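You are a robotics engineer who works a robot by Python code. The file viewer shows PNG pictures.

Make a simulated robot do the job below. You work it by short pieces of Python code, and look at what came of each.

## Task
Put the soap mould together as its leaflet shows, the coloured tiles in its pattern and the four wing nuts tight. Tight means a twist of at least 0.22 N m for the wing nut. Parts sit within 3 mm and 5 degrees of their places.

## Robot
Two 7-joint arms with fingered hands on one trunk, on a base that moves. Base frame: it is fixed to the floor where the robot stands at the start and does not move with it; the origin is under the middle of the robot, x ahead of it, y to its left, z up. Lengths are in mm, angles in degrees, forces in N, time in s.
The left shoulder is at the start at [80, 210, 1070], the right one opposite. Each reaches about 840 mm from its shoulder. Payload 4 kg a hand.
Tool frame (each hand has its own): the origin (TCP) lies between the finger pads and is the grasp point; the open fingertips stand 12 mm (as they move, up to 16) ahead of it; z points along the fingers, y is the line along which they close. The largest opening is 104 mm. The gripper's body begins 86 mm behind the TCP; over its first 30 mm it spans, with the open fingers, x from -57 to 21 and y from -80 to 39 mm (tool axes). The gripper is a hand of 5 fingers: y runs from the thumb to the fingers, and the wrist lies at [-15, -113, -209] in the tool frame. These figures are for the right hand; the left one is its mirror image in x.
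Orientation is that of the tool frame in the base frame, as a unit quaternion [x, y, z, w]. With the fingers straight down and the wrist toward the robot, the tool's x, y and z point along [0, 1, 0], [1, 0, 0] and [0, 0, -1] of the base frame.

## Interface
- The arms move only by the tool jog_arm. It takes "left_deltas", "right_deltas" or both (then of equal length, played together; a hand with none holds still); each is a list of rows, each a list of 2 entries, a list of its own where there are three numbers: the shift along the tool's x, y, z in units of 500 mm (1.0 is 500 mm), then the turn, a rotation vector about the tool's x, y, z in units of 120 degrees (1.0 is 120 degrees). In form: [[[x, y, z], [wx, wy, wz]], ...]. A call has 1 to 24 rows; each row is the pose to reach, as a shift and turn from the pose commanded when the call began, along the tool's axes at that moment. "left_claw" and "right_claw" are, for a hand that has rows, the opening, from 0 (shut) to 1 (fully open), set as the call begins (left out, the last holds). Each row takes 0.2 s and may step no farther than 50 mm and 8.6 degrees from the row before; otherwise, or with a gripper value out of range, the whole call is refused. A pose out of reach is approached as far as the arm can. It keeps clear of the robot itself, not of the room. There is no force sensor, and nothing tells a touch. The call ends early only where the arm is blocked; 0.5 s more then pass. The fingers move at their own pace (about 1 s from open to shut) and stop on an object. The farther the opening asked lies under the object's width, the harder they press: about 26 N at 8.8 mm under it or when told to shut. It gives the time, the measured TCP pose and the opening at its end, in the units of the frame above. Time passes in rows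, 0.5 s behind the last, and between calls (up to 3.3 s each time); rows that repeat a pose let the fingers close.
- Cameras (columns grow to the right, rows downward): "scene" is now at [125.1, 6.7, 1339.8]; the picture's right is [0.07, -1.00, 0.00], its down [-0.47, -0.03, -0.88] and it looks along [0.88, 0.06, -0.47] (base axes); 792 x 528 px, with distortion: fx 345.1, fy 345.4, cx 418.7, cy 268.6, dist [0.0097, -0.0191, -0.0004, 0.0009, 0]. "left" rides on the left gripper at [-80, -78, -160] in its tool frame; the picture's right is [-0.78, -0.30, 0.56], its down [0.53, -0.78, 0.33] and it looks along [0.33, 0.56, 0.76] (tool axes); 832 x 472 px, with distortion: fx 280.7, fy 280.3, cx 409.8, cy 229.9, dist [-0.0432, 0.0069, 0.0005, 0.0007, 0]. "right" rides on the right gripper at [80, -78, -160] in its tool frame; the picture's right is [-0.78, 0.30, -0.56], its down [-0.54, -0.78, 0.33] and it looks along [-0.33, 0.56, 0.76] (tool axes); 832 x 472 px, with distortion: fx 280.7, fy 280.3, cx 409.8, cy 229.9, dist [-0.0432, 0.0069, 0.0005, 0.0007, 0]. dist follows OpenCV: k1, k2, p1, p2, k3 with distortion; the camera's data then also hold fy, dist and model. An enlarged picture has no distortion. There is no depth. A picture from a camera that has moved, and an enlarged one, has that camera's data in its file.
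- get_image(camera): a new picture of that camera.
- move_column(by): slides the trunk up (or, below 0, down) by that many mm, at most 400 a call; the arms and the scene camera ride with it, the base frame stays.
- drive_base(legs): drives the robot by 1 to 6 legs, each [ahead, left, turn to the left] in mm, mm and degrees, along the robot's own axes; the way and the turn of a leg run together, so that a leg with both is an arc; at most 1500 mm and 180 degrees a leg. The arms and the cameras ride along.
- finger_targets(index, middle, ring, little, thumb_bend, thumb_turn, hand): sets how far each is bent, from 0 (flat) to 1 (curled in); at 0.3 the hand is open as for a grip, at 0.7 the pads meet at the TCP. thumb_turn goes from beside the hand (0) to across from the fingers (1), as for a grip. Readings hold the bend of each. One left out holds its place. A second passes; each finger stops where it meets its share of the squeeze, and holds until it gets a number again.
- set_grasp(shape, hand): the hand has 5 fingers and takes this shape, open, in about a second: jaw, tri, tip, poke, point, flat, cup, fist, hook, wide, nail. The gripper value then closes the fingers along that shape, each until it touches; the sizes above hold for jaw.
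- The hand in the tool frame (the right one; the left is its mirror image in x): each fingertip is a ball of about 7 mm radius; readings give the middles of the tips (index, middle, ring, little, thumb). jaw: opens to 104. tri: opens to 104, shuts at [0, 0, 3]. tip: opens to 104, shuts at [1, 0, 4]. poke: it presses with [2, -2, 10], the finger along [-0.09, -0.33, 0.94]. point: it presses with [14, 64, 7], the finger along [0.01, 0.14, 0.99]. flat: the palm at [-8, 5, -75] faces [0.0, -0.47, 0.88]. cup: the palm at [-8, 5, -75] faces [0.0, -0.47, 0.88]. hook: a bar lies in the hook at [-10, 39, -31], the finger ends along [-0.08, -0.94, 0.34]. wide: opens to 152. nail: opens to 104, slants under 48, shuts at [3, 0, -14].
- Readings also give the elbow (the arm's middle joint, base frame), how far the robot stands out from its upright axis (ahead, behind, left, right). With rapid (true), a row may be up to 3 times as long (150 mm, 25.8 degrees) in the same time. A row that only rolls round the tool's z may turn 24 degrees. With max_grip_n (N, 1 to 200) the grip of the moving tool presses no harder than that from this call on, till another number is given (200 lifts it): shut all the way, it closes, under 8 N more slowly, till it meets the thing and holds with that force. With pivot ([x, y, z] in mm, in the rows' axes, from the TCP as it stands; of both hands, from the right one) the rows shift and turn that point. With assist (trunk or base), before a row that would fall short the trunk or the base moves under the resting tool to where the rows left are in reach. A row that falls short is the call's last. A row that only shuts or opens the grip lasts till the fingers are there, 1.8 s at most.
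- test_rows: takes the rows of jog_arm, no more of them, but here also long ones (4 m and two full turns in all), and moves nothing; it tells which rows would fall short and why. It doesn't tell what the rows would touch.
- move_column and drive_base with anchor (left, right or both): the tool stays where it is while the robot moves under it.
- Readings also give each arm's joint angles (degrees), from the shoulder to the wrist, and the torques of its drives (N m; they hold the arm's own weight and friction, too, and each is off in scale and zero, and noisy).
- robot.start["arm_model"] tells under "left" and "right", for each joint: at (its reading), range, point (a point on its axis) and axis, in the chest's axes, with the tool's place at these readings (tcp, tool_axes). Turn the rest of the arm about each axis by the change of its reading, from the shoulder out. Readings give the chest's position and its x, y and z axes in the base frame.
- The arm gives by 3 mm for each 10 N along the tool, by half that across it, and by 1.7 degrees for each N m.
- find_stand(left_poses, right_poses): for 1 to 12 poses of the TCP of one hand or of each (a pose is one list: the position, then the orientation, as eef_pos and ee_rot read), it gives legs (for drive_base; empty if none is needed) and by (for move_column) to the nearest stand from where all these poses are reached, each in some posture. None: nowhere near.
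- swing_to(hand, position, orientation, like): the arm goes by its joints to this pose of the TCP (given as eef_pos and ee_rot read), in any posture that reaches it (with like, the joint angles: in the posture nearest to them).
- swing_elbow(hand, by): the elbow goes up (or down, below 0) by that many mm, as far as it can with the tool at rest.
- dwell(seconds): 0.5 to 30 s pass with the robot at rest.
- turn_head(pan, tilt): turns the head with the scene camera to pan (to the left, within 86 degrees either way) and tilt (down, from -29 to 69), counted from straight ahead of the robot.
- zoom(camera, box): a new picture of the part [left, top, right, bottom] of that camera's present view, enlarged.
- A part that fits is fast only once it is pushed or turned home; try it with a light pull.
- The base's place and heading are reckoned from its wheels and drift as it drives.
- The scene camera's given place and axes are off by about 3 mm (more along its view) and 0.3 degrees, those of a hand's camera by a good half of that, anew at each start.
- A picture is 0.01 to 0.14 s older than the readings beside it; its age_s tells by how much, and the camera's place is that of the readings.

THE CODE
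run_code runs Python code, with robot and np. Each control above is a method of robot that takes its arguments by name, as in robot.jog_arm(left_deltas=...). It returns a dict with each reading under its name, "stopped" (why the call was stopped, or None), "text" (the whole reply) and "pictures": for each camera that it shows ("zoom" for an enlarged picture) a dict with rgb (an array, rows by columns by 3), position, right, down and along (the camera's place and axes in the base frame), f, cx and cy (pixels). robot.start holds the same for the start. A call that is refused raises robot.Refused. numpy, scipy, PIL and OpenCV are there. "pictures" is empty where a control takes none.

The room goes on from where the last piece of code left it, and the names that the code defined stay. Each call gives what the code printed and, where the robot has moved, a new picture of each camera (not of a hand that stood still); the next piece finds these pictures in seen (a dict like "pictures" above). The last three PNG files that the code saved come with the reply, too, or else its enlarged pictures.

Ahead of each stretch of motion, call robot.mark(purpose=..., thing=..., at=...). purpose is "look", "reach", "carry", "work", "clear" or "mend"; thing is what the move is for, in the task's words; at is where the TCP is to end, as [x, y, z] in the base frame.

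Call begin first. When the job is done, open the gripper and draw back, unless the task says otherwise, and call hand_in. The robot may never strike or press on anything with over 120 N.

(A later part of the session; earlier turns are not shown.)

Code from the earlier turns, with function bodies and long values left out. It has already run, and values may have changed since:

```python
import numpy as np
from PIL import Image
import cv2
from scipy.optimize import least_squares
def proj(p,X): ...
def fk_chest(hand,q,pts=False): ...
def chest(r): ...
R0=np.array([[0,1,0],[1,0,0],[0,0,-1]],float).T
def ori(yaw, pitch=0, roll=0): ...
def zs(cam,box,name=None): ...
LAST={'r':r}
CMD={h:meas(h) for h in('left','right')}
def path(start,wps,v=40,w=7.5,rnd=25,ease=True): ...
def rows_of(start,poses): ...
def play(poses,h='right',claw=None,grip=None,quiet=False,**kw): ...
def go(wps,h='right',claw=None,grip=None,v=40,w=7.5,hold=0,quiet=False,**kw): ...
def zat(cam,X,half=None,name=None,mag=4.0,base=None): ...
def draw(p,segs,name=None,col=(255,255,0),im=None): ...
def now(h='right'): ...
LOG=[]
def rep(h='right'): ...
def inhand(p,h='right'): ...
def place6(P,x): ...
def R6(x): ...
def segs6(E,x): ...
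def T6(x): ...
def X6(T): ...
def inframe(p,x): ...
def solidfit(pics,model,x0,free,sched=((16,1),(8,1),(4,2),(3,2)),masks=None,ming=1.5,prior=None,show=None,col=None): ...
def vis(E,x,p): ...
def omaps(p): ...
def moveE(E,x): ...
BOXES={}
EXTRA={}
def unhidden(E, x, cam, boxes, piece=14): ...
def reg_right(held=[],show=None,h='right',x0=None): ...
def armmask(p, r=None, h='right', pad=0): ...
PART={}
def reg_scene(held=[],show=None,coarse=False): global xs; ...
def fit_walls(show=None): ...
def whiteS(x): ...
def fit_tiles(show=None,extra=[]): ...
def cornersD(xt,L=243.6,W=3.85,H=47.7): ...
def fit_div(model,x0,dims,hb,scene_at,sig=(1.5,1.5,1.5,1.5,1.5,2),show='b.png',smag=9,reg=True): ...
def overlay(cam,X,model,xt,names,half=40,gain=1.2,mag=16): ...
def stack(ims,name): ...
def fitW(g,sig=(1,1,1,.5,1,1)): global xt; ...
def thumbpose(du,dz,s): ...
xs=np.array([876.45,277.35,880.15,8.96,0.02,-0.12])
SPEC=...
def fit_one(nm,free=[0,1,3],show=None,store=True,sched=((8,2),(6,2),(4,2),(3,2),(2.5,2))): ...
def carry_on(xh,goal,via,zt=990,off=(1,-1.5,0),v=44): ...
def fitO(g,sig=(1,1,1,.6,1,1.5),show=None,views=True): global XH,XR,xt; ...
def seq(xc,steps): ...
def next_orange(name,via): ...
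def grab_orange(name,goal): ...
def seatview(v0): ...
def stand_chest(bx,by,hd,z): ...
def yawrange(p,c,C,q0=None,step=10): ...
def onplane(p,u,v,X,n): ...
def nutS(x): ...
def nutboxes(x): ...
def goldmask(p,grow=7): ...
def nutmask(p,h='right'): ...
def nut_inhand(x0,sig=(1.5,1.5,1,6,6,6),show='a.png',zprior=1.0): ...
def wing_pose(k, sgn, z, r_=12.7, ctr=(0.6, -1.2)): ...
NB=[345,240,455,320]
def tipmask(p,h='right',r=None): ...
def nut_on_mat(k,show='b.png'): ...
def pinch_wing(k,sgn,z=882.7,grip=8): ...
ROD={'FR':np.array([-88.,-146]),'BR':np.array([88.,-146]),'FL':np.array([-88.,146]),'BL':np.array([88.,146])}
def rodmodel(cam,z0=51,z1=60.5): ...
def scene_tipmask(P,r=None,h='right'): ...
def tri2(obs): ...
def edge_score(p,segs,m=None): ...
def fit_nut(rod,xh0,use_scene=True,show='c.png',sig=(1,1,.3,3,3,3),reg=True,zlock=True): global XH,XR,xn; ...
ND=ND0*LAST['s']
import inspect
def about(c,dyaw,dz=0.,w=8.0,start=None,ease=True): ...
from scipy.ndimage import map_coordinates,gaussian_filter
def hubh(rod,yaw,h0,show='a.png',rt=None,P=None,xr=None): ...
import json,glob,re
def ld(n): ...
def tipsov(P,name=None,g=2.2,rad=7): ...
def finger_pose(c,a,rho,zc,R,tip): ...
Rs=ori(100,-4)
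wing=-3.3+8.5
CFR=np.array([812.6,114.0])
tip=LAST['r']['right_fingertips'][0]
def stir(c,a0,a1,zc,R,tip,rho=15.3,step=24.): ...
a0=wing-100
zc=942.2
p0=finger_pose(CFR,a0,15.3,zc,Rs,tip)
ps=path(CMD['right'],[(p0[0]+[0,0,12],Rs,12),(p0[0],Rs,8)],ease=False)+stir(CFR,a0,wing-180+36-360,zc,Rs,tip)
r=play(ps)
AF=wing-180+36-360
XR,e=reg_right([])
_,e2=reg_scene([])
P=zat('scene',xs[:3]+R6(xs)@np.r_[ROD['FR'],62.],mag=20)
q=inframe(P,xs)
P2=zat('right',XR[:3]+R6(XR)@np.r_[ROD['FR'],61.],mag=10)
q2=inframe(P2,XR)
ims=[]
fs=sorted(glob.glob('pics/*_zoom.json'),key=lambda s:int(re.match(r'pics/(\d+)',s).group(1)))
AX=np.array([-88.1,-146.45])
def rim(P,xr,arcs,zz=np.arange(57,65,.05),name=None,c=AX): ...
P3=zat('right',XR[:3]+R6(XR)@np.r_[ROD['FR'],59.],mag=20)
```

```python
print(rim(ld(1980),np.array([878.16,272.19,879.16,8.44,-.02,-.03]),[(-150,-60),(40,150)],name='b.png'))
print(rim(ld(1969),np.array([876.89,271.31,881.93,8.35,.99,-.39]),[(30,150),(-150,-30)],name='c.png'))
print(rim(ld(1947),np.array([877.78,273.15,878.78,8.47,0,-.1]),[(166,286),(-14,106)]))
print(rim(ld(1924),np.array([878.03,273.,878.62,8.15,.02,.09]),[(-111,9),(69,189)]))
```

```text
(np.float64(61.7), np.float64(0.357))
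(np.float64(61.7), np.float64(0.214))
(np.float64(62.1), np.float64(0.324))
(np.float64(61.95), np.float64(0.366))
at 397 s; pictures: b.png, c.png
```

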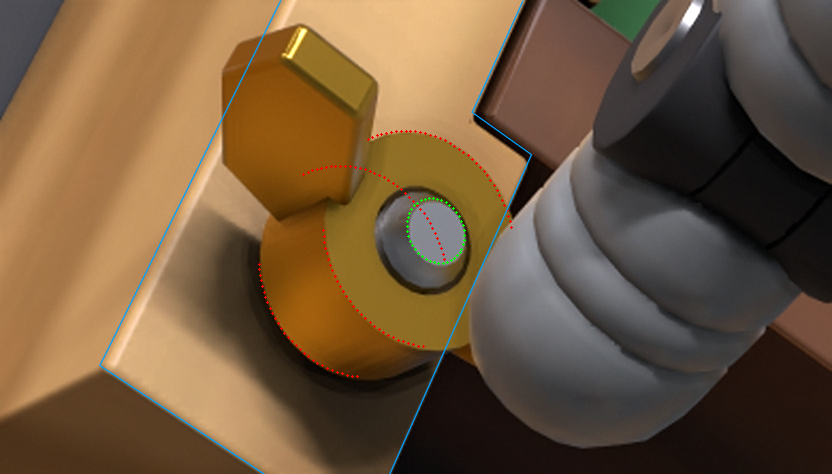

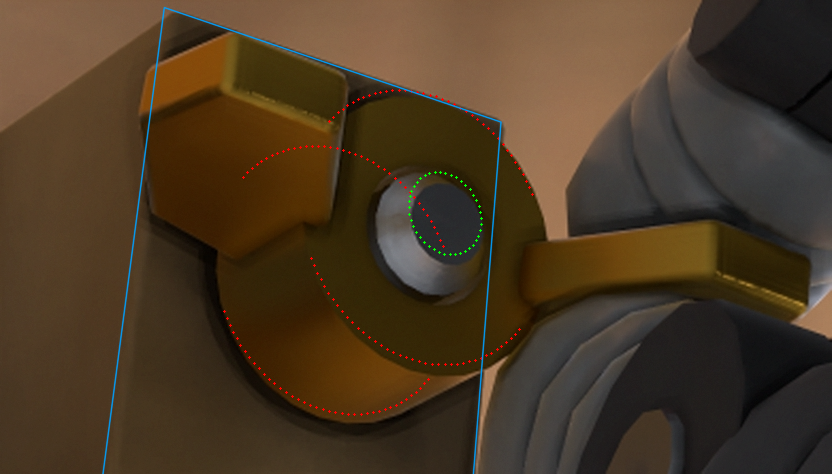

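```python
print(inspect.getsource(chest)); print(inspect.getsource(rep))
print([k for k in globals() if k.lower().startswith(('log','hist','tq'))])
print(open('now.json').read()[:300]); print(len(open('printed.txt').read()))
print(json.load(open('pics/1941_right.json')).keys())
c,C=chest(LAST['r']); p,R,Pj,Aj=fk_chest('right',np.array(LAST['r']['right_joint angles']),True); print((Pj@C.T+c).round(0),(Aj@C.T).round(2))
```

```text
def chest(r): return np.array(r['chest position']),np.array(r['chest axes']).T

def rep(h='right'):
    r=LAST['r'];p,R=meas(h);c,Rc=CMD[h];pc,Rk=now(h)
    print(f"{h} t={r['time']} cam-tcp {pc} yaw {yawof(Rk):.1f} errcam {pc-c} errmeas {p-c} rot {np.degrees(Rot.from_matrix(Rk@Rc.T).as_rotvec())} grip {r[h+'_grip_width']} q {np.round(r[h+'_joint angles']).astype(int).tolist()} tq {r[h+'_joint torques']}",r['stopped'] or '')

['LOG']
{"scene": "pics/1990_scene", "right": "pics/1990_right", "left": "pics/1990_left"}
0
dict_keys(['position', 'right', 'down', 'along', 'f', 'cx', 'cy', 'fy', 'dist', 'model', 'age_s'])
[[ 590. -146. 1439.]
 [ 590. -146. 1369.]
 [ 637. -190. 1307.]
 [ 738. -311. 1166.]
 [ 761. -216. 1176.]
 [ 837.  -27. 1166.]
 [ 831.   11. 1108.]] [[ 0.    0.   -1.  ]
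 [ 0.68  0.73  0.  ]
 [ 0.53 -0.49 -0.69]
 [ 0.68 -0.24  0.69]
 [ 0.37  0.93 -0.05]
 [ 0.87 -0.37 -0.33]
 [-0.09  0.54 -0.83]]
at 397 s; pictures: none, as the robot has not moved
```

```python
print(type(LOG),len(LOG)); 
try:
    x=LOG[0] if isinstance(LOG,list) else list(LOG.items())[0]; print(str(x)[:600]); x=LOG[-1] if isinstance(LOG,list) else list(LOG.items())[-1]; print(str(x)[:600])
except Exception as e: print(e)
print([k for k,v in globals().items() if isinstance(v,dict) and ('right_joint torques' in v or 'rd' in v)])
```

```text
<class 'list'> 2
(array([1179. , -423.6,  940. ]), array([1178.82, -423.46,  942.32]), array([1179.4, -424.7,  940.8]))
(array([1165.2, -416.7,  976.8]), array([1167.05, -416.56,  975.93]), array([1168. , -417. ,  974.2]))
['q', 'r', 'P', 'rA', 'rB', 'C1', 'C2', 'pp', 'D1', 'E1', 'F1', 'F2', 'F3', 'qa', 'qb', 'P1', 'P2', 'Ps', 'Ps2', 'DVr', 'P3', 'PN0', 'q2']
at 397 s; pictures: none, as the robot has not moved
```

```python
FREE=[]
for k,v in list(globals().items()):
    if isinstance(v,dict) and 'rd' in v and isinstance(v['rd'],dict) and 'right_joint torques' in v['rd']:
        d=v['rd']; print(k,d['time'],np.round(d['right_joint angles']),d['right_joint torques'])
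for k in('rA','rB','DVr'):
    d=globals()[k]; d=d.get('rd',d); print(k,d['time'],np.round(d['right_joint angles']),d['right_joint torques'])
```

```text
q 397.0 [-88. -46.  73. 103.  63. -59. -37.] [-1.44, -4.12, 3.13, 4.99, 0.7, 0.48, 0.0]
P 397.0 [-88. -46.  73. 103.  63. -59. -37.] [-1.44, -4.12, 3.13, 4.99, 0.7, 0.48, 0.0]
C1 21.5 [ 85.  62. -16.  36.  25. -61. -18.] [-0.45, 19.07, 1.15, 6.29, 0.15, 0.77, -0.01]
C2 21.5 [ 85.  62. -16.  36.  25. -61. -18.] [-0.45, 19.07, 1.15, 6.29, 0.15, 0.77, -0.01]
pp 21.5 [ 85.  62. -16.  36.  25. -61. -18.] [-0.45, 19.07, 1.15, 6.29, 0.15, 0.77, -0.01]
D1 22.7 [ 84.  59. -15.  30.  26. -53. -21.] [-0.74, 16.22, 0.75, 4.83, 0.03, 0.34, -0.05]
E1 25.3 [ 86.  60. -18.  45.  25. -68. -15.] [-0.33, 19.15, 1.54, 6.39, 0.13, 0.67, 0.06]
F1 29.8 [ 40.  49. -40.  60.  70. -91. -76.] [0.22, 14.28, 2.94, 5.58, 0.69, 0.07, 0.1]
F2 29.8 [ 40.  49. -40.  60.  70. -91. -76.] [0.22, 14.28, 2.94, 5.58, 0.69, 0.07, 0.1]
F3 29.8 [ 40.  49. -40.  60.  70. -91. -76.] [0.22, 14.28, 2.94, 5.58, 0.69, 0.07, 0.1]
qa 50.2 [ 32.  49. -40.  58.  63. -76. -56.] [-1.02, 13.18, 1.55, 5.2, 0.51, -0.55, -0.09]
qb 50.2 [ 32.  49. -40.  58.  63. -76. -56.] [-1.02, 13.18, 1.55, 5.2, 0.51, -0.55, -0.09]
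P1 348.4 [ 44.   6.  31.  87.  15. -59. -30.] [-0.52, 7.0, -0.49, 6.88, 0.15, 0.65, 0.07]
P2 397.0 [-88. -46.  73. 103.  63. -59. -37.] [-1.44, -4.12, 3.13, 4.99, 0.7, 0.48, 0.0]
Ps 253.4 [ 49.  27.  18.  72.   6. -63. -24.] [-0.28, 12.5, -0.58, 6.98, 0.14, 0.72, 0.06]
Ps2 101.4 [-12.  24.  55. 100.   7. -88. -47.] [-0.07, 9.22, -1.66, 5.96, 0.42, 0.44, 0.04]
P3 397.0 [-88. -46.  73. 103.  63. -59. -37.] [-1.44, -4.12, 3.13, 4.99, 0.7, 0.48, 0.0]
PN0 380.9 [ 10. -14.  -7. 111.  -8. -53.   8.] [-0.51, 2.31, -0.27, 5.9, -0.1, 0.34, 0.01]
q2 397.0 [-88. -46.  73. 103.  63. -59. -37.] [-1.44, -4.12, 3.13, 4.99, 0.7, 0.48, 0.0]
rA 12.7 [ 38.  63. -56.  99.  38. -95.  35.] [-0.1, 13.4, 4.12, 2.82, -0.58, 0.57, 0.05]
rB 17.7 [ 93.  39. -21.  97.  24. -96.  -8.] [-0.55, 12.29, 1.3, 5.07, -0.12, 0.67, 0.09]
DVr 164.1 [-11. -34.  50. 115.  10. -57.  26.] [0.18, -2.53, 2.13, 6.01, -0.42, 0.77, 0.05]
at 397 s; pictures: none, as the robot has not moved
```

```python
FREE=[(np.array(globals()[k].get('rd',globals()[k])['right_joint angles']),np.array(globals()[k].get('rd',globals()[k])['right_joint torques'])) for k in('C1','E1','F1','P1','Ps','Ps2','rA','rB','DVr')]
FREE+=[(np.array(a,float),np.array(b)) for a,b in(([16.3,18.9,7.3,80.4,41.7,-106,-94],[-.3,9.69,.14,5.7,.73,-.15,0]),([16,19,7,80,42,-106,-95],[0,9.82,.39,5.71,.81,-.09,-.01]),([-90,-50,77,104,68,-62,-37],[-.18,-6.9,4.38,4.36,.32,.48,-.02]))]
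def greg(q):
    p,R,Pj,Aj=fk_chest('right',q,True); g=np.array([0,0,9.81]); Pj=Pj/1e3; p=p/1e3; Y=np.zeros((7,9))
    col=lambda X,n:np.array([Aj[i]@np.cross(X-Pj[i],g) if i<n else 0 for i in range(7)])
    Y[:,0]=col(Pj[3],3); Y[:,1]=col(Pj[5],5); Y[:,2]=col(Pj[6],7)
    for k in range(3): Y[:,3+k]=col(Pj[6]+.1*R[:,k],7)-Y[:,2]
    Y[:,6]=col(Pj[3]+.1*Aj[3],3)-Y[:,0]; Y[:,7]=col(Pj[5]+.1*Aj[5],5)-Y[:,1]; Y[:,8]=col(Pj[5]+.1*np.cross(Aj[4],Aj[5]),5)-Y[:,1]
    return Y
SG=np.array([.25,.3,.2,.15,.08,.07,.03])
def gfit():
    global GP
    Ys=[greg(q) for q,t in FREE]
    f=lambda x:np.concatenate([((Y@x[:9])*(1+x[9:16])+x[16:]-t)/SG for Y,(q,t) in zip(Ys,FREE)]+[x[9:16]/.03,x[16:]/(SG*2),x[6:9]/.2])
    s=least_squares(f,np.r_[np.ones(3),np.zeros(20)]); GP=s.x; res=s.fun[:7*len(FREE)].reshape(-1,7)*SG; return res
def ext(r=None,X=None):
    r=r or LAST['r']; q=np.array(r['right_joint angles']); d=(np.array(r['right_joint torques'])-GP[16:])/(1+GP[9:16])-greg(q)@GP[:9]
    c,C=chest(r); p,R,Pj,Aj=fk_chest('right',q,True); Pj=(Pj@C.T+c)/1e3; Aj=Aj@C.T; X=(C@p+c if X is None else np.array(X))/1e3
    J=np.c_[np.cross(Aj,X-Pj),Aj]; W=1/SG
    w=np.linalg.lstsq(np.vstack([J*W[:,None],np.diag([1/30,1/30,1/30,1/.05,1/.05,1/1.])]),np.r_[d*W,np.zeros(6)],rcond=None)[0]
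    return d.round(2),w.round(2)
res=gfit(); print(GP.round(2)); print(res.round(2)); print(res.std(0).round(3))
print(ext(X=[802,105,948]))
```

```text
[  2.52 -91.1   93.17   0.03 -38.43 -50.48  -0.1   -0.     0.02   0.     0.01   0.01  -0.01  -0.01   0.     0.    -0.17   0.48   0.03   0.18  -0.14
  -0.04   0.02]
[[ 0.23 -0.28  0.    0.37 -0.06 -0.07  0.05]
 [ 0.11 -0.78 -0.13  0.04 -0.06  0.05 -0.02]
 [-0.41  0.49 -0.02 -0.29  0.06  0.07 -0.06]
 [ 0.33  0.29  0.22 -0.03  0.07 -0.03 -0.03]
 [ 0.08 -0.04 -0.01 -0.23  0.02 -0.06 -0.02]
 [-0.11 -0.13 -0.04 -0.27  0.03  0.04 -0.  ]
 [-0.09 -0.04  0.15 -0.06 -0.02  0.05 -0.01]
 [ 0.34  0.41  0.24 -0.2   0.09  0.07 -0.05]
 [-0.36 -0.1   0.17  0.28 -0.02 -0.09 -0.01]
 [ 0.12  0.23  0.02  0.08  0.04  0.02  0.04]
 [-0.18  0.13 -0.22  0.08 -0.03 -0.05  0.05]
 [-0.01 -0.3  -0.37  0.19 -0.07 -0.    0.06]]
[0.23 0.34 0.17 0.21 0.05 0.06 0.04]
(array([-1.25,  2.3 , -0.6 ,  0.04,  0.48, -0.01, -0.04]), array([-1.79,  3.02, -2.7 , -0.  ,  0.03,  0.08]))
at 397 s; pictures: none, as the robot has not moved
```

```python
def onx(P,uv,x):
    q=inhand(P); d=q['along']+(uv[0]-P['cx'])/P['f']*q['right']+(uv[1]-P['cy'])/P['f']*q['down']; o=q['position']
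    o=R0.T@o; d=R0.T@d; return (o+(x-o[0])/d[0]*d).round(1)
print('closed',onx(ld(1937),(456,98),8.5),'thumb',onx(ld(1937),(403,330),8.5))
print('half',onx(ld(1978),(514,125),8.5),onx(ld(1978),(576,54),9),'thumb',onx(ld(1978),(402,478),8.5))
print('half defl',onx(ld(1987),(507,135),8.5),onx(ld(1987),(571,66),9))
P=zs('left',[330,100,530,260],'a.png')
```

```text
closed [ 8.5 12.5 -8.5] thumb [  8.5 -18.1 -15.5]
half [  8.5  37.4 -10.8] [  9.   48.4 -28.3] thumb [  8.5 -40.2 -16.1]
half defl [ 8.5 35.3 -9.2] [  9.   45.2 -27.9]
at 397 s; pictures: a.png
```

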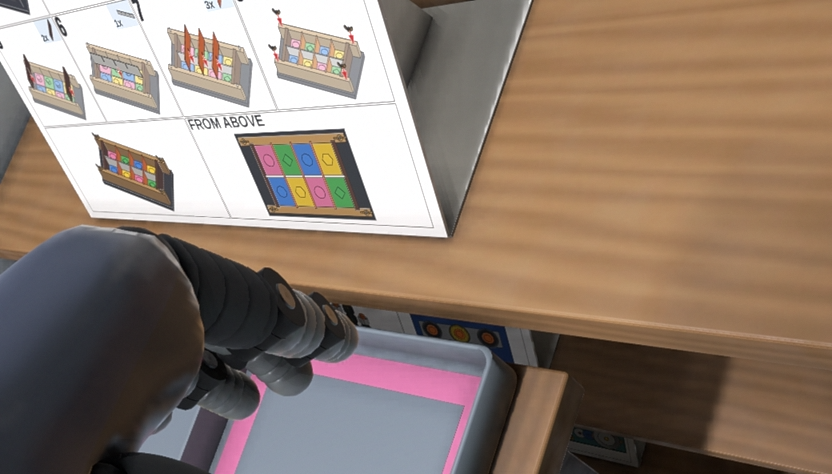

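```python
TL=[]
ps=stir(CFR,AF,AF-521,zc,Rs,tip); print(len(ps))
robot.mark(purpose='work',thing='first wing nut',at=ps[-1][0].round(1).tolist())
r=play(ps); AF-=521; TL.append(r)
print(r['right_fingertips'],ext(X=CMD['right'][0]+Rs@tip))
XR,e=reg_right([]); print(XR,e)
im=tipsov(zs('right',[300,190,480,330]),'b.png',g=1.5)
_=hubh('FR',20,58.5,rt=2.0)
```

```text
23
right t=402.2 cam-tcp [824.85  97.64 950.05] yaw 100.3 errcam [-1.11  2.43  0.76] errmeas [-0.76  1.    0.51] rot [0.18 0.03 0.26] grip 58.0 q [-96, -46, 80, 98, 64, -61, -38] tq [0.95, -7.68, 4.08, 3.57, -0.16, 0.25, -0.03] 
[[-1.0, 36.0, 4.4], [-8.9, -4.2, -47.9], [-24.7, -6.3, -55.0], [-37.1, -8.2, -62.1], [-0.2, -34.6, 2.3]] (array([ 1.14, -0.51,  0.14, -1.32, -0.4 , -0.24, -0.07]), array([ 1.59, -1.34, -1.74,  0.03,  0.03,  0.02]))
Traceback (most recent call last):
  File "code222", line 6, in <module>
    XR,e=reg_right([]); print(XR,e)
         ~~~~~~~~~^^^^
  File "code51", line 45, in reg_right
    return register(ps,PL if x0 is None else x0,[fingermask(p,h=h,rad=9) for p in ps],held,show)
  File "code92", line 11, in register
    cam=inframe(pics[0],x0)['position']; E=unhidden(statics(),np.zeros(6),cam,allboxes()+held,piece=25)+unhidden(rodE(cam),np.zeros(6),cam,allboxes()+held,piece=15)
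                                                    ~~~~~~~^^
  File "code51", line 15, in statics
    for i in FREE: E+=prism(rect(PDIM[0],PDIM[1],0,*PADS[i]),0,4,bottom=False,vert=False)
                                                    ~~~~^^^
TypeError: list indices must be integers or slices, not tuple
at 402 s; pictures: scene, right, 2001_zoom.png, 2002_zoom.png
```

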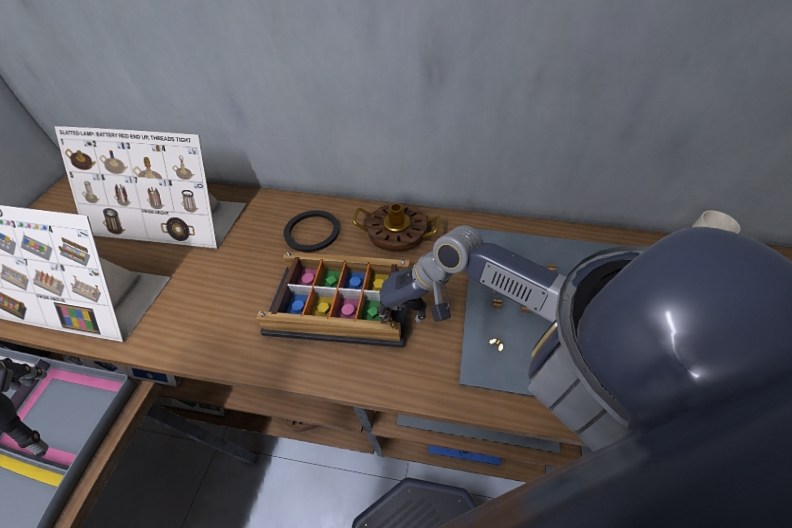

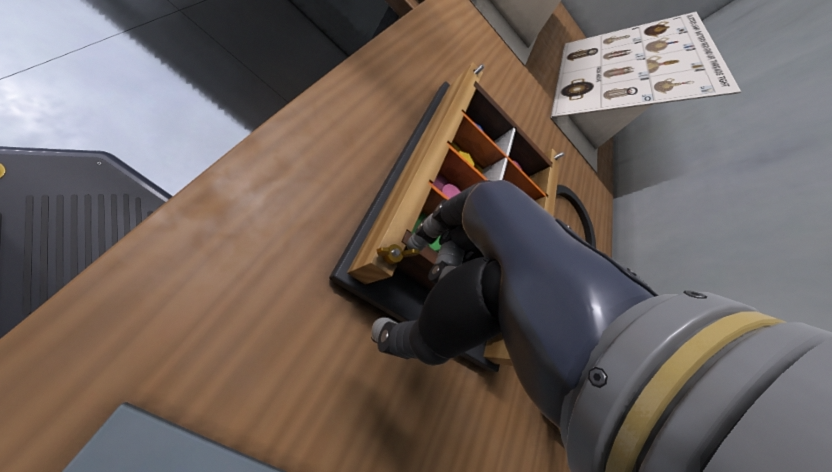

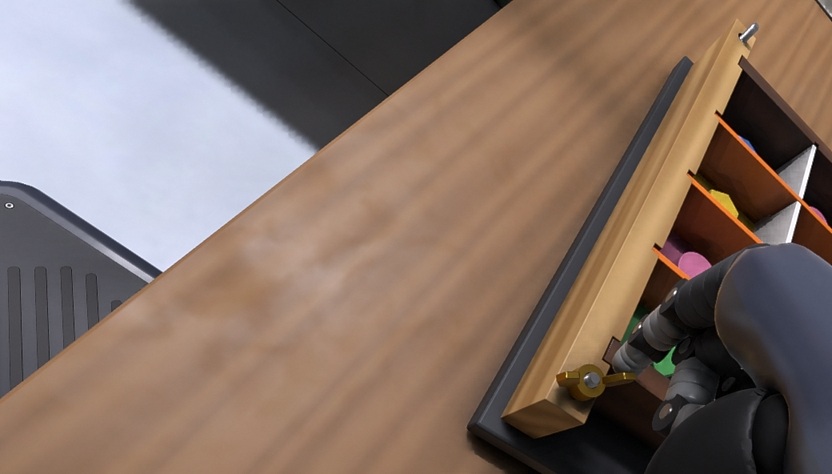

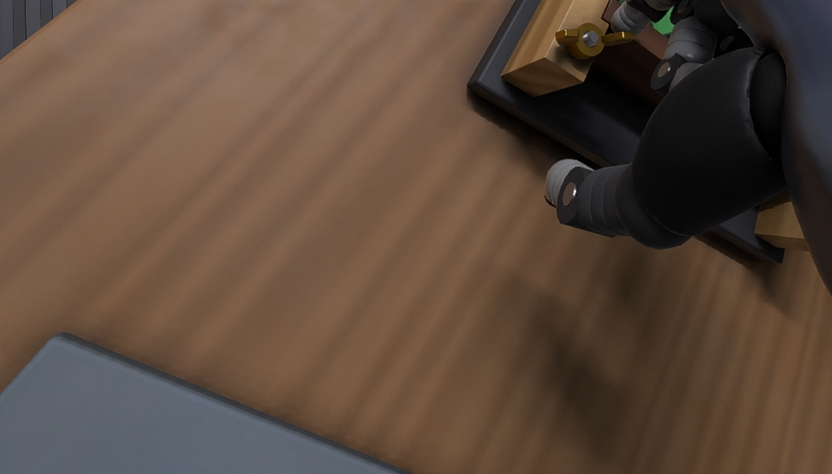

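```python
GD=FREE; FREE=[]
def gfit():
    global GP
    Ys=[greg(q) for q,t in GD]
    f=lambda x:np.concatenate([((Y@x[:9])*(1+x[9:16])+x[16:]-t)/SG for Y,(q,t) in zip(Ys,GD)]+[x[9:16]/.03,x[16:]/(SG*2),x[6:9]/.2])
    s=least_squares(f,np.r_[np.ones(3),np.zeros(20)]); GP=s.x; return s.fun[:7*len(GD)].reshape(-1,7)*SG
def nutyaw(rod,h,yaw0=None,cam='right',xr=None,name='b.png',c=None,span=90):
    xr=(XR if cam=='right' else xs) if xr is None else xr; c=np.array(ROD[rod]) if c is None else c
    P=zat(cam,xr[:3]+R6(xr)@np.r_[c,h],mag=10 if cam=='right' else 20); q=inframe(P,xr); om=omaps(q)[2]; H,W=om.shape[1:]; best=[]
    m=tipmask(P) if cam=='right' else np.ones((H,W))
    E0=[e for e in nutS(np.zeros(6)) if max(abs(e[0][0]),abs(e[1][0]))>7.5]; E0=unhidden(E0,np.zeros(6),[0,0,100],[],piece=1.5)
    for y in (np.arange(-90,90,1.5) if yaw0 is None else np.arange(yaw0-span,yaw0+span,1.)):
        x=np.r_[c,h,y,0,0]; sg=segs6(E0,x)[vis(E0,x,q)>0]; a=proj(q,sg[:,0]); b=proj(q,sg[:,1]); cc=(a+b)/2
        k=np.round((np.arctan2(b[:,1]-a[:,1],b[:,0]-a[:,0])+np.pi/2)/(np.pi/12)).astype(int)%12; u=cc[:,0].round().astype(int).clip(0,W-1); v=cc[:,1].round().astype(int).clip(0,H-1)
        best.append(((np.minimum(om[k,v,u],.8)*m[v,u]).mean(),y))
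    sc,y=max(best); x=np.r_[c,h,y,0,0]; En=nutS(x); im=(np.clip((P['rgb']/255.)**.8*1.3,0,1)*255).astype(np.uint8)
    draw(q,segs6(En,x)[vis(En,x,q)>0],name,col=(255,0,0),im=im); print('wing yaw (plate)',y,round(sc,2)); return y
XR,e=reg_right([]); print(XR,e)
hh=hubh('FR',10,58.5,rt=2.0)
print(rim(zat('right',XR[:3]+R6(XR)@np.r_[AX,59.],mag=20),XR,[(-140,-20),(40,160)],name='c.png'))
wy=nutyaw('FR',hh[2]+1.3,c=AX)
```

```text
[877.35 273.52 877.85   8.55   0.02  -0.05] (0.12, 0.25, 270)
hub top [ -87.36 -145.84   58.36    2.1 ] 0.813
(np.float64(59.75), np.float64(0.252))
wing yaw (plate) 25.5 0.31
at 403 s; pictures: a.png, c.png, b.png
```

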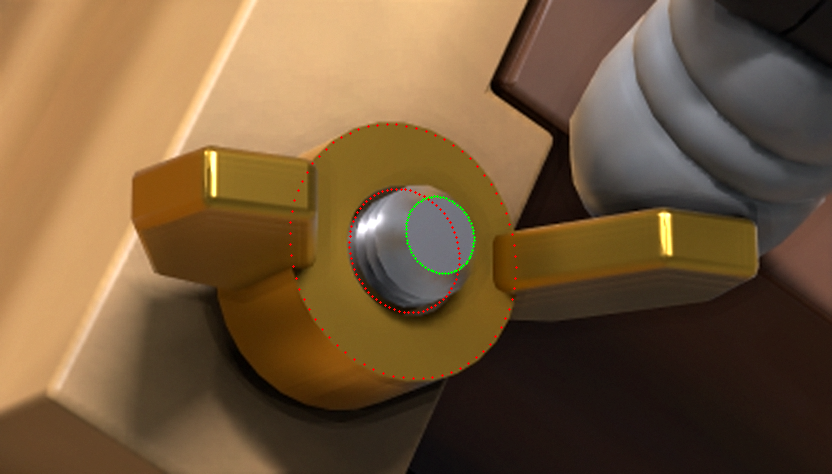

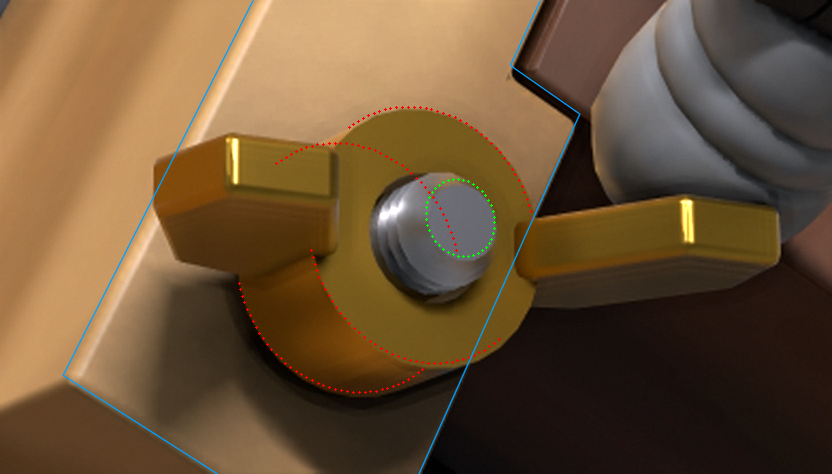

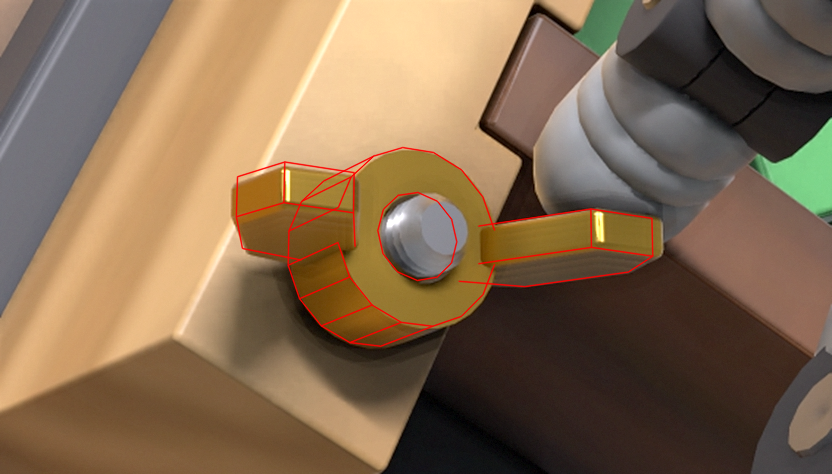

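```python
def stir(c,a0,a1,zc,R,tip,rho=14.0,step=24.,blend=True):
    n=int(np.ceil(abs(a1-a0)/step-.1)); st=np.r_[.5,np.ones(max(n-1,0)),.5]; t=np.cumsum(st)/st.sum()
    d=CMD['right'][0]-finger_pose(c,a0,rho,zc,R,tip)[0] if blend else np.zeros(3)
    return [(finger_pose(c,a0+(a1-a0)*s,rho,zc,R,tip)[0]+d*max(0,1-(i+1)/3),R) for i,s in enumerate(t)]
CFR=np.array([812.9,113.0])
ps=stir(CFR,AF,AF-360,zc-.5,Rs,tip); print(len(ps))
robot.mark(purpose='work',thing='first wing nut',at=ps[-1][0].round(1).tolist())
r=play(ps); AF-=360; TL.append(r)
def nutstate(rod,h0,yaw0=None,c=None):
    global XR
    r=LAST['r']; p,R=now(); X=p+R@np.array(r['right_fingertips'][0]); print('tip',r['right_fingertips'][0],'ext',ext(X=X)[1])
    XR,e=reg_right([]); c=np.array(ROD[rod]) if c is None else c; d=R6(XR).T@(X-XR[:3])-np.r_[c,0]
    print('XR',XR,e,'ball r,ang,z',np.hypot(*d[:2]).round(1),np.degrees(np.arctan2(d[1],d[0])).round(0),d[2].round(1))
    y=nutyaw(rod,h0+1.4,yaw0,c=c); hh=hubh(rod,y,h0,rt=2.0); return y,hh[2]
wy,hz=nutstate('FR',57.4,c=AX)
print(rim(zat('right',XR[:3]+R6(XR)@np.r_[AX,59.],mag=20),XR,[(wy-160,wy-20),(wy+20,wy+160)],zz=np.arange(56,63,.05)))
```

```text
16
right t=406.2 cam-tcp [825.32  95.78 949.02] yaw 100.3 errcam [-0.29  2.71  0.23] errmeas [-1.91  1.62 -0.29] rot [0.08 0.03 0.28] grip 56.9 q [-96, -46, 79, 98, 64, -60, -38] tq [0.71, -7.07, 4.26, 4.14, -0.25, 0.46, 0.03] 
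tip [-0.4, 35.9, 3.8] ext [ 1.45 -0.49 -1.11  0.01 -0.01 -0.04]
XR [877.97 273.75 878.21   8.58  -0.05  -0.03] (0.12, 0.23, 260) ball r,ang,z 16.6 57.0 64.5
wing yaw (plate) 16.5 0.25
hub top [ -87.51 -146.84   57.38    1.97] 0.784
(np.float64(62.6), np.float64(0.161))
at 407 s; pictures: scene, right, b.png, a.png
```

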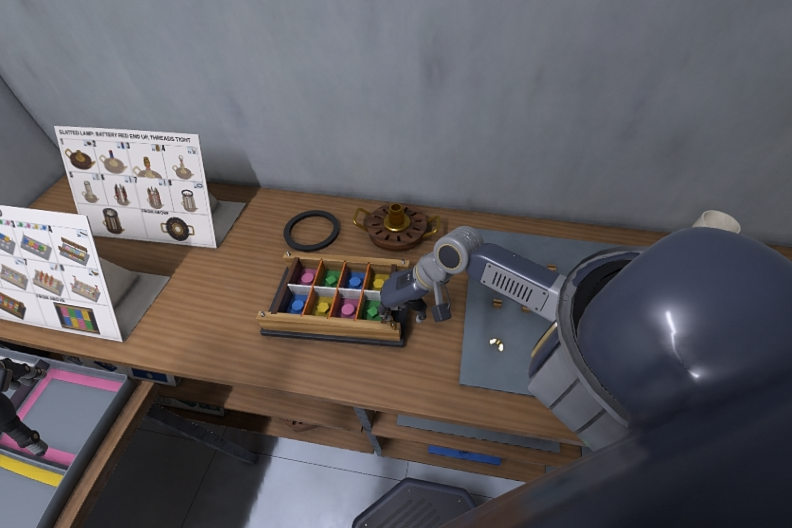

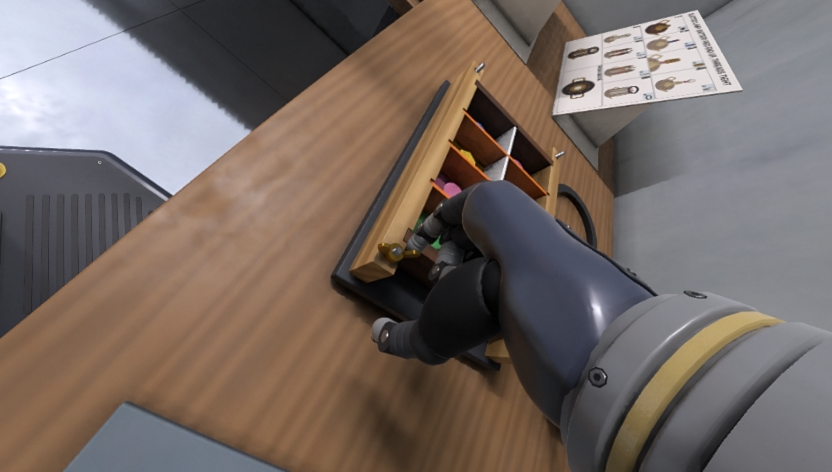

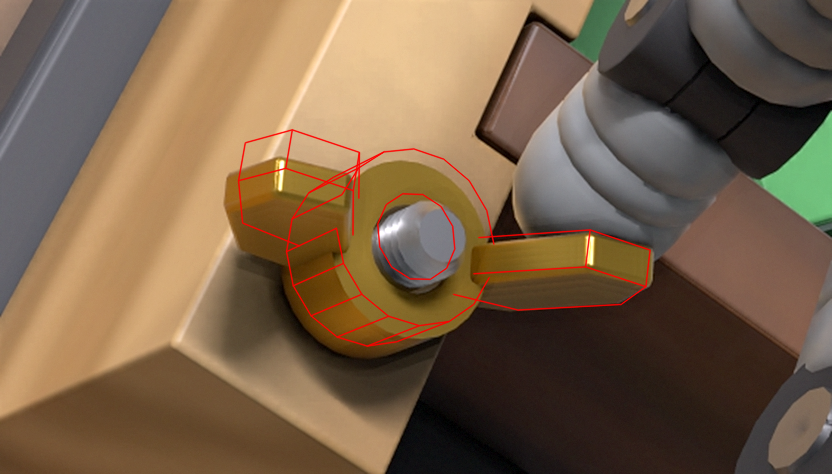

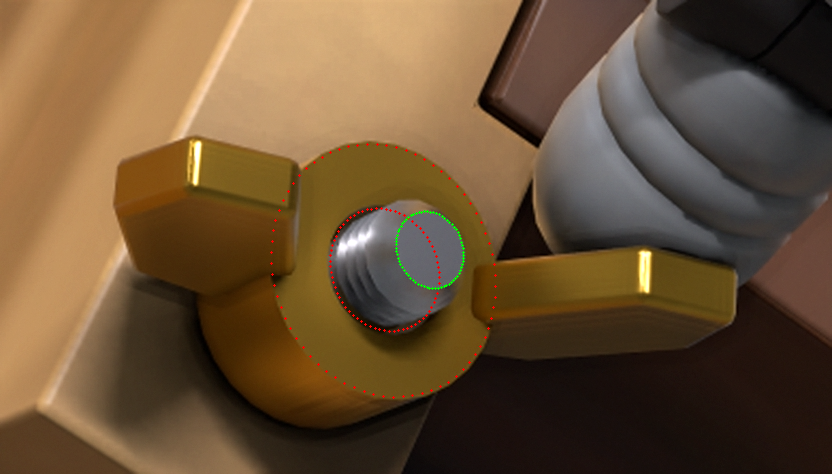

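```python
print({k:np.round(v,1).tolist() for k,v in PART.items()})
print(xs); _,e2=reg_scene([]); print(xs,e2)
```

```text
{'back': [87.6, -0.6, 50.0, -0.0, 0.0, 0.0], 'front': [-88.9, 0.4, 50.0, -0.0, 0.0, 0.0], 'endB': [-1.0, -123.8, 50.0, 90.0, 0.0, 0.0], 'endA': [-1.0, 124.8, 50.0, 90.0, 0.0, 0.0], 'white': [-1.5, -0.1, 47.6, 0.1, 0.1, 0.0], 'o2': [-2.1, 60.4, 47.7, 89.7, 0.0, 0.0], 'o1': [-2.4, -0.4, 47.7, 89.7, 0.0, 0.0], 'o3': [-1.5, -60.2, 47.7, 89.6, 0.0, 0.0]}
[876.78 277.2  880.41   8.94   0.02  -0.5 ]
[876.63 277.16 880.42   8.94   0.03  -0.49] (0.0, 0.3, 880)
at 407 s; pictures: 2024_zoom.png
```

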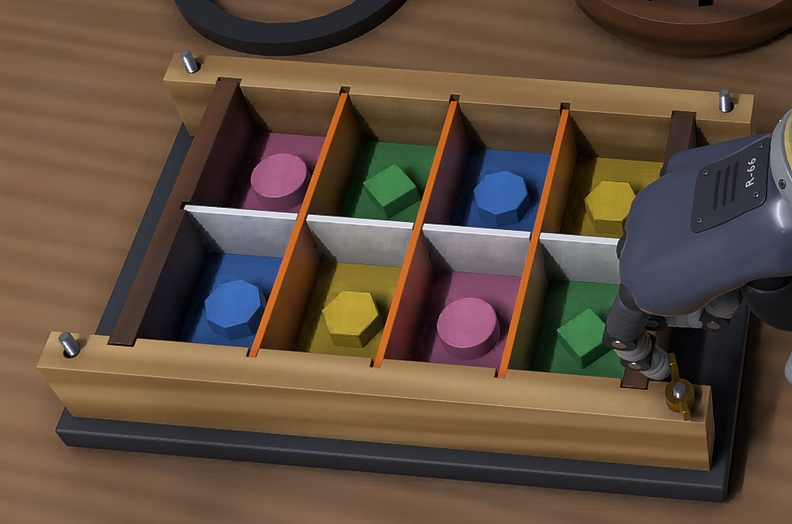

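```python
print(SPEC.keys())
def fit_wall(nm,show=None):
    x0=PART[nm]; E0=moveE(EXTRA[nm],X6(np.linalg.inv(T6(x0)))); pts=[place6([[0,s*95,-12]],x0)[0] for s in(1,-1)]
    Ps=[zat('scene',xs[:3]+R6(xs)@p,mag=9) for p in pts]; ms=[armmask(P) for P in Ps]; pics=[inframe(P,xs) for P in Ps]
    E=unhidden(E0,x0,pics[0]['position'],[b for k,b in BOXES.items() if k!=nm],piece=20)
    xw,e,n=solidfit(pics,lambda x:E,x0,[0,1,3],sched=((10,2),(8,2),(6,2),(4,2),(3,2)),masks=ms,show=show,prior=[.05]*6); print(nm,xw,e,n); return xw,E0
xw,E0=fit_wall('front','a.png')
_=fit_wall('back')
```

```text
dict_keys(['back', 'front', 'endA', 'endB', 'white', 'o2', 'o1', 'o3'])
front [-89.02   0.36  50.     0.03   0.     0.  ] 0.49 371
back [87.37 -1.47 50.   -0.03  0.    0.  ] 0.43 345
at 407 s; pictures: a.png
```

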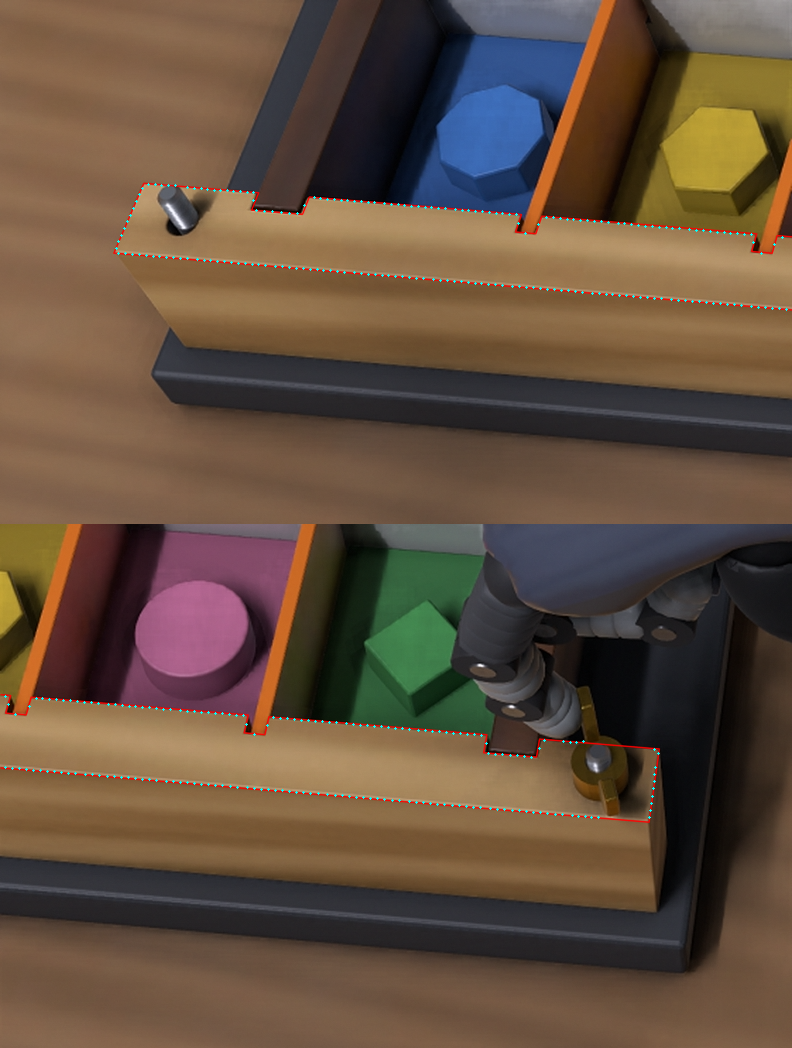

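```python
CFR=np.array([812.4,113.2]); Rt=ori(100)
pc=np.r_[CFR,878.4+65.0]-Rt@np.array([0.3,-0.7,0])
robot.mark(purpose='reach',thing='first wing nut',at=pc.round(1).tolist())
p,R=CMD['right']
r=go([(p+[-2,6,-1],ori(100,-2),8),(pc+[0,0,.8],Rt,10)])
r=play([(pc,Rt)],claw=0,grip=16); TL.append(r)
print(r['right_fingertips'],ext(X=np.r_[CFR,940]))
im=tipsov(zs('right',NB),'b.png',g=1.5)
P=zat('scene',xs[:3]+R6(xs)@np.r_[ROD['FR'],62.],mag=20,name='a.png')
```

```text
right t=408.2 cam-tcp [813.12 113.43 942.88] yaw 99.9 errcam [ 0.54 -0.51 -1.32] errmeas [ 0.43  0.26 -0.7 ] rot [ 0.09 -0.04 -0.11] grip 50.6 q [-95, -43, 78, 97, 64, -57, -39] tq [0.19, -5.27, 3.43, 5.38, 0.35, 0.61, -0.02] 
right t=410.5 cam-tcp [811.43 118.52 947.85] yaw 99.9 errcam [-1.14  4.57  4.45] errmeas [-0.37  2.46  2.9 ] rot [ 0.55 -0.15 -0.12] grip 2.2 q [-95, -43, 78, 98, 64, -57, -39] tq [-0.03, -6.57, 1.44, 1.99, -0.31, -0.92, -0.08] 
[[1.6, 1.8, 3.1], [-9.5, -2.8, -52.7], [-24.8, -6.9, -60.1], [-35.5, -7.6, -65.8], [-0.3, -7.0, 0.8]] (array([ 0.16, -0.06, -2.33, -3.24, -0.6 , -1.5 , -0.12]), array([-0.78, -2.96, -9.18,  0.  ,  0.03,  0.09]))
at 410 s; pictures: scene, right, b.png, a.png
```

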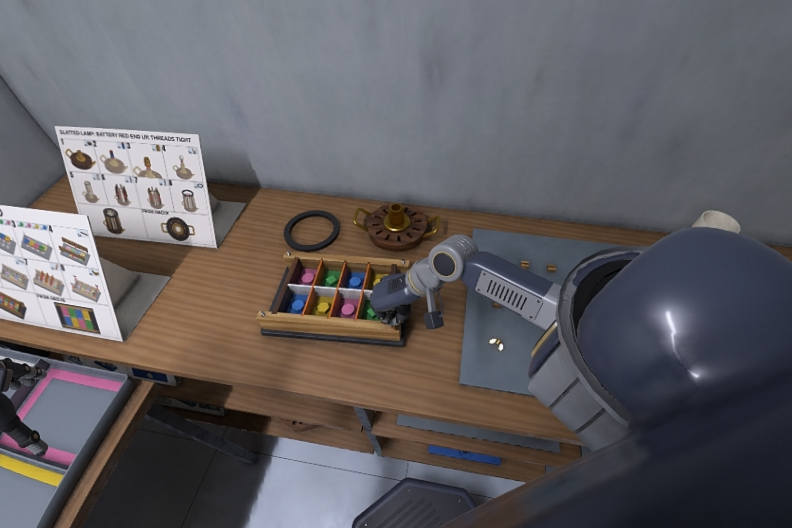

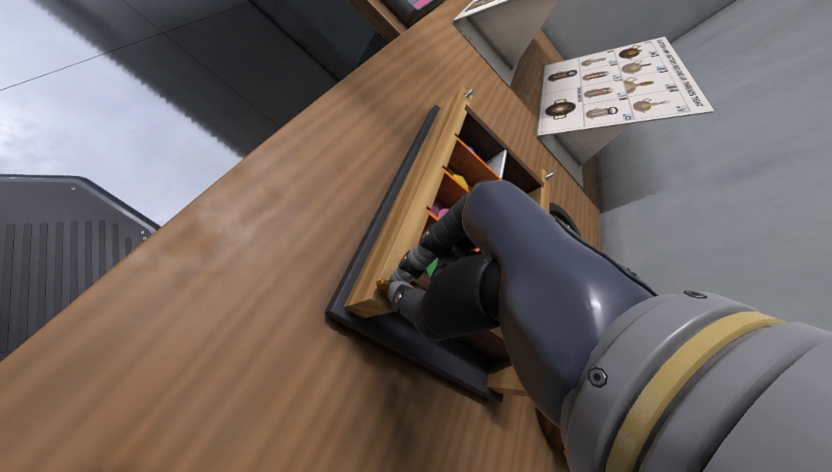

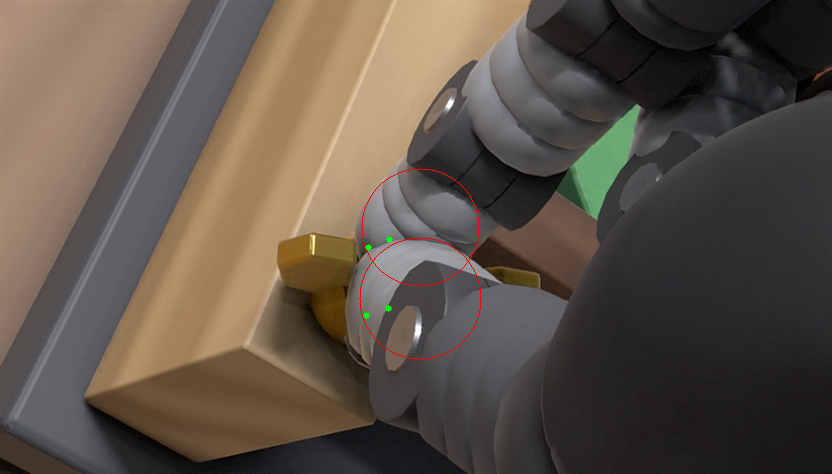

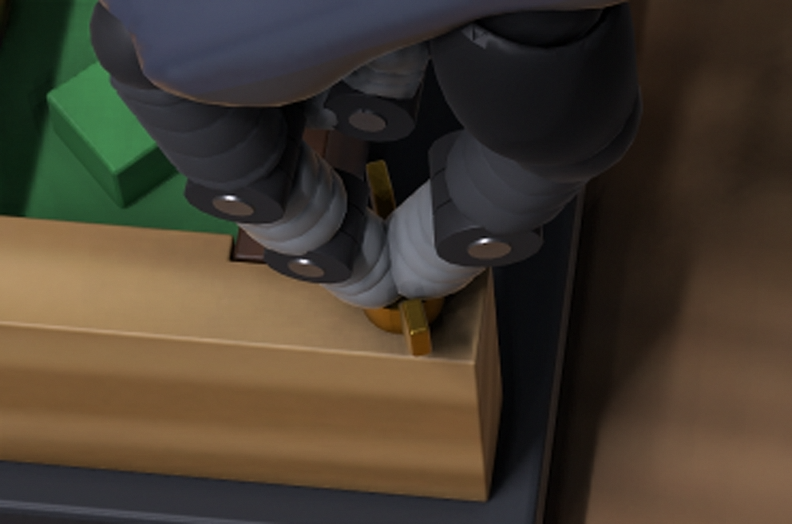

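```python
robot.mark(purpose='work',thing='first wing nut',at=pc.round(1).tolist())
CN=np.r_[CFR+[0,-.3],0]
ps=[CMD['right']]*2+about(CN,-120,0,w=8.3)
print(robot.test_rows(right_deltas=rows_of(CMD['right'],ps))['text'])
r=play(ps,claw=0.125,grip=200); TL.append(r)
print(r['right_fingertips'],ext(X=np.r_[CFR,940]))
im=tipsov(zs('right',NB),'b.png',g=1.5)
P=zat('scene',xs[:3]+R6(xs)@np.r_[ROD['FR'],62.],mag=20,name='a.png')
```

```text
every row is in reach
right fingertips at the last pose, as now bent (base frame): [[815.0, 114.0, 940.0], [807.0, 105.0, 996.0], [798.0, 92.0, 1003.0], [793.0, 82.0, 1009.0], [806.0, 115.0, 942.0]]
right t=415.1 cam-tcp [812.91 114.43 943.24] yaw -19.8 errcam [-0.3   2.2  -0.16] errmeas [-0.61  2.07 -0.9 ] rot [ 0.23 -0.06  0.17] grip 14.5 q [-66, 9, 52, 96, -44, -94, 76] tq [0.78, 4.71, -0.17, 5.54, -1.32, -0.01, 0.01] 
[[0.8, 12.1, 3.5], [-8.7, -3.1, -48.9], [-24.6, -7.4, -57.4], [-36.3, -7.8, -64.1], [-1.2, -13.0, 2.8]] (array([ 0.94, -0.43,  0.53, -0.52, -0.38, -0.18, -0.03]), array([ 1.48, -1.36, -1.17, -0.02, -0.  , -0.  ]))
at 415 s; pictures: scene, right, b.png, a.png
```

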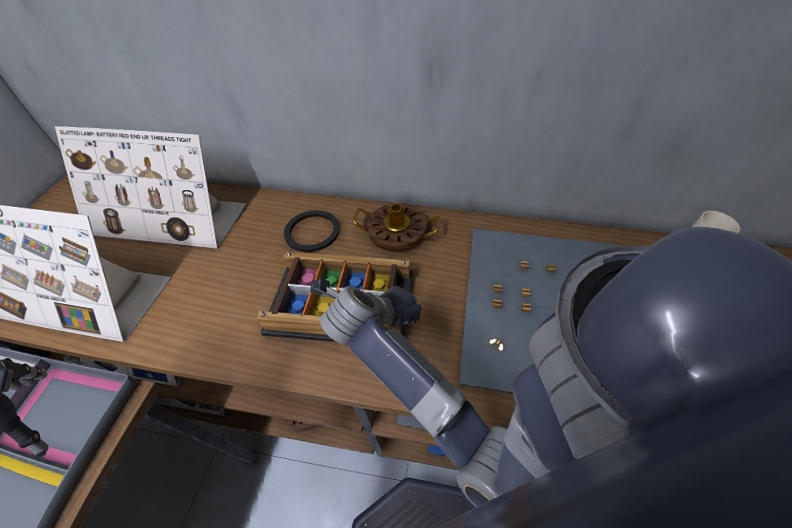

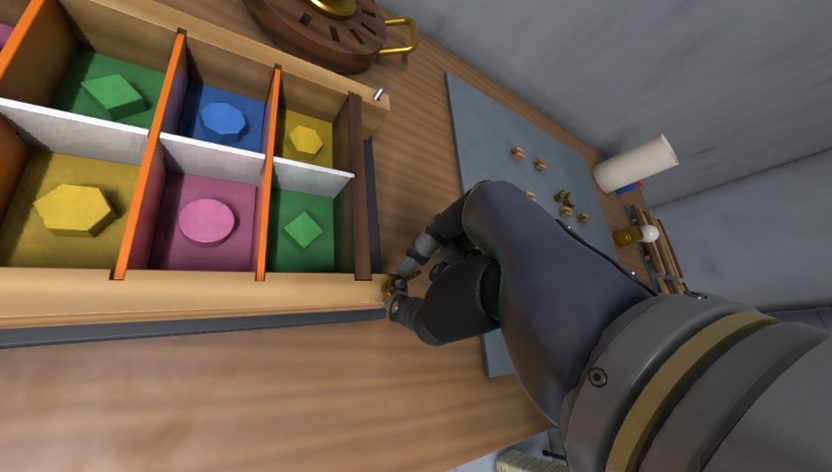

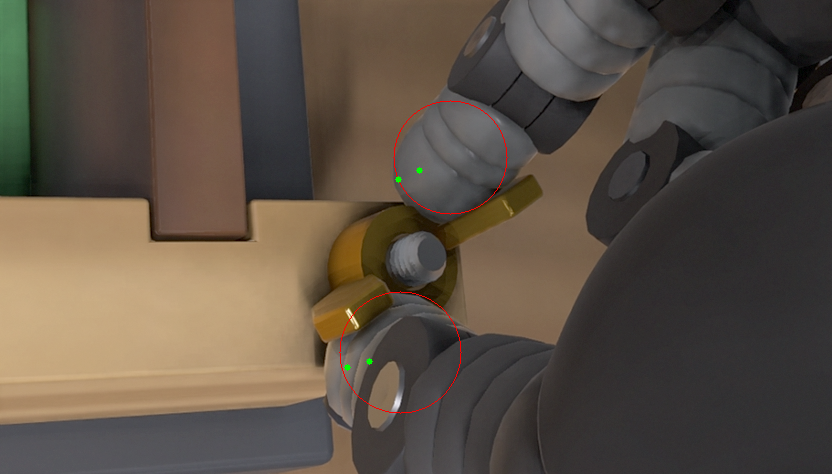

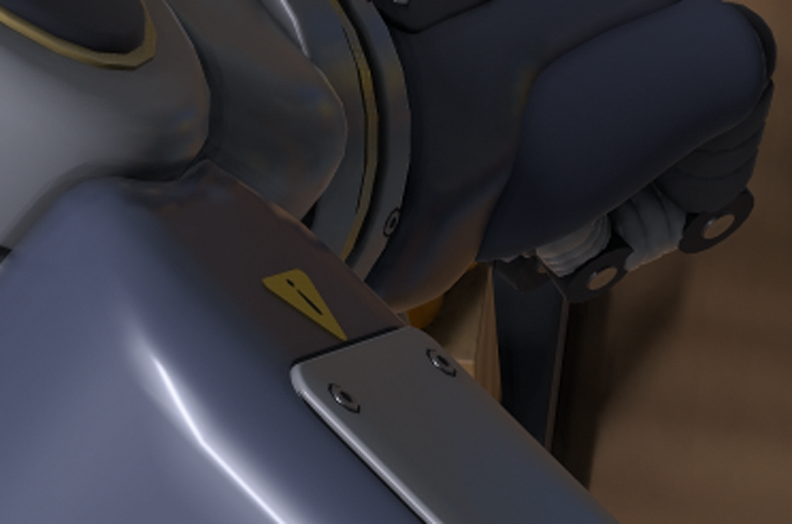

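```python
wy,hz=nutstate('FR',57.1,yaw0=-75,c=AX)
print(LAST['r']['right joints allow a turn about the tool\'s z of'],LAST['r']['right_elbow'])
```

```text
tip [0.8, 12.1, 3.5] ext [ 1.52 -1.36 -1.15 -0.02 -0.    0.01]
XR [877.14 272.93 880.04   8.65   0.41  -0.37] (0.11, 0.47, 1188) ball r,ang,z 13.2 -23.0 61.3
wing yaw (plate) -60.0 0.16
hub top [ -87.71 -147.02   57.83    1.95] 0.768
[140.0, -140.0] [562.6, -120.8, 1071.5]
at 415 s; pictures: b.png, a.png
```

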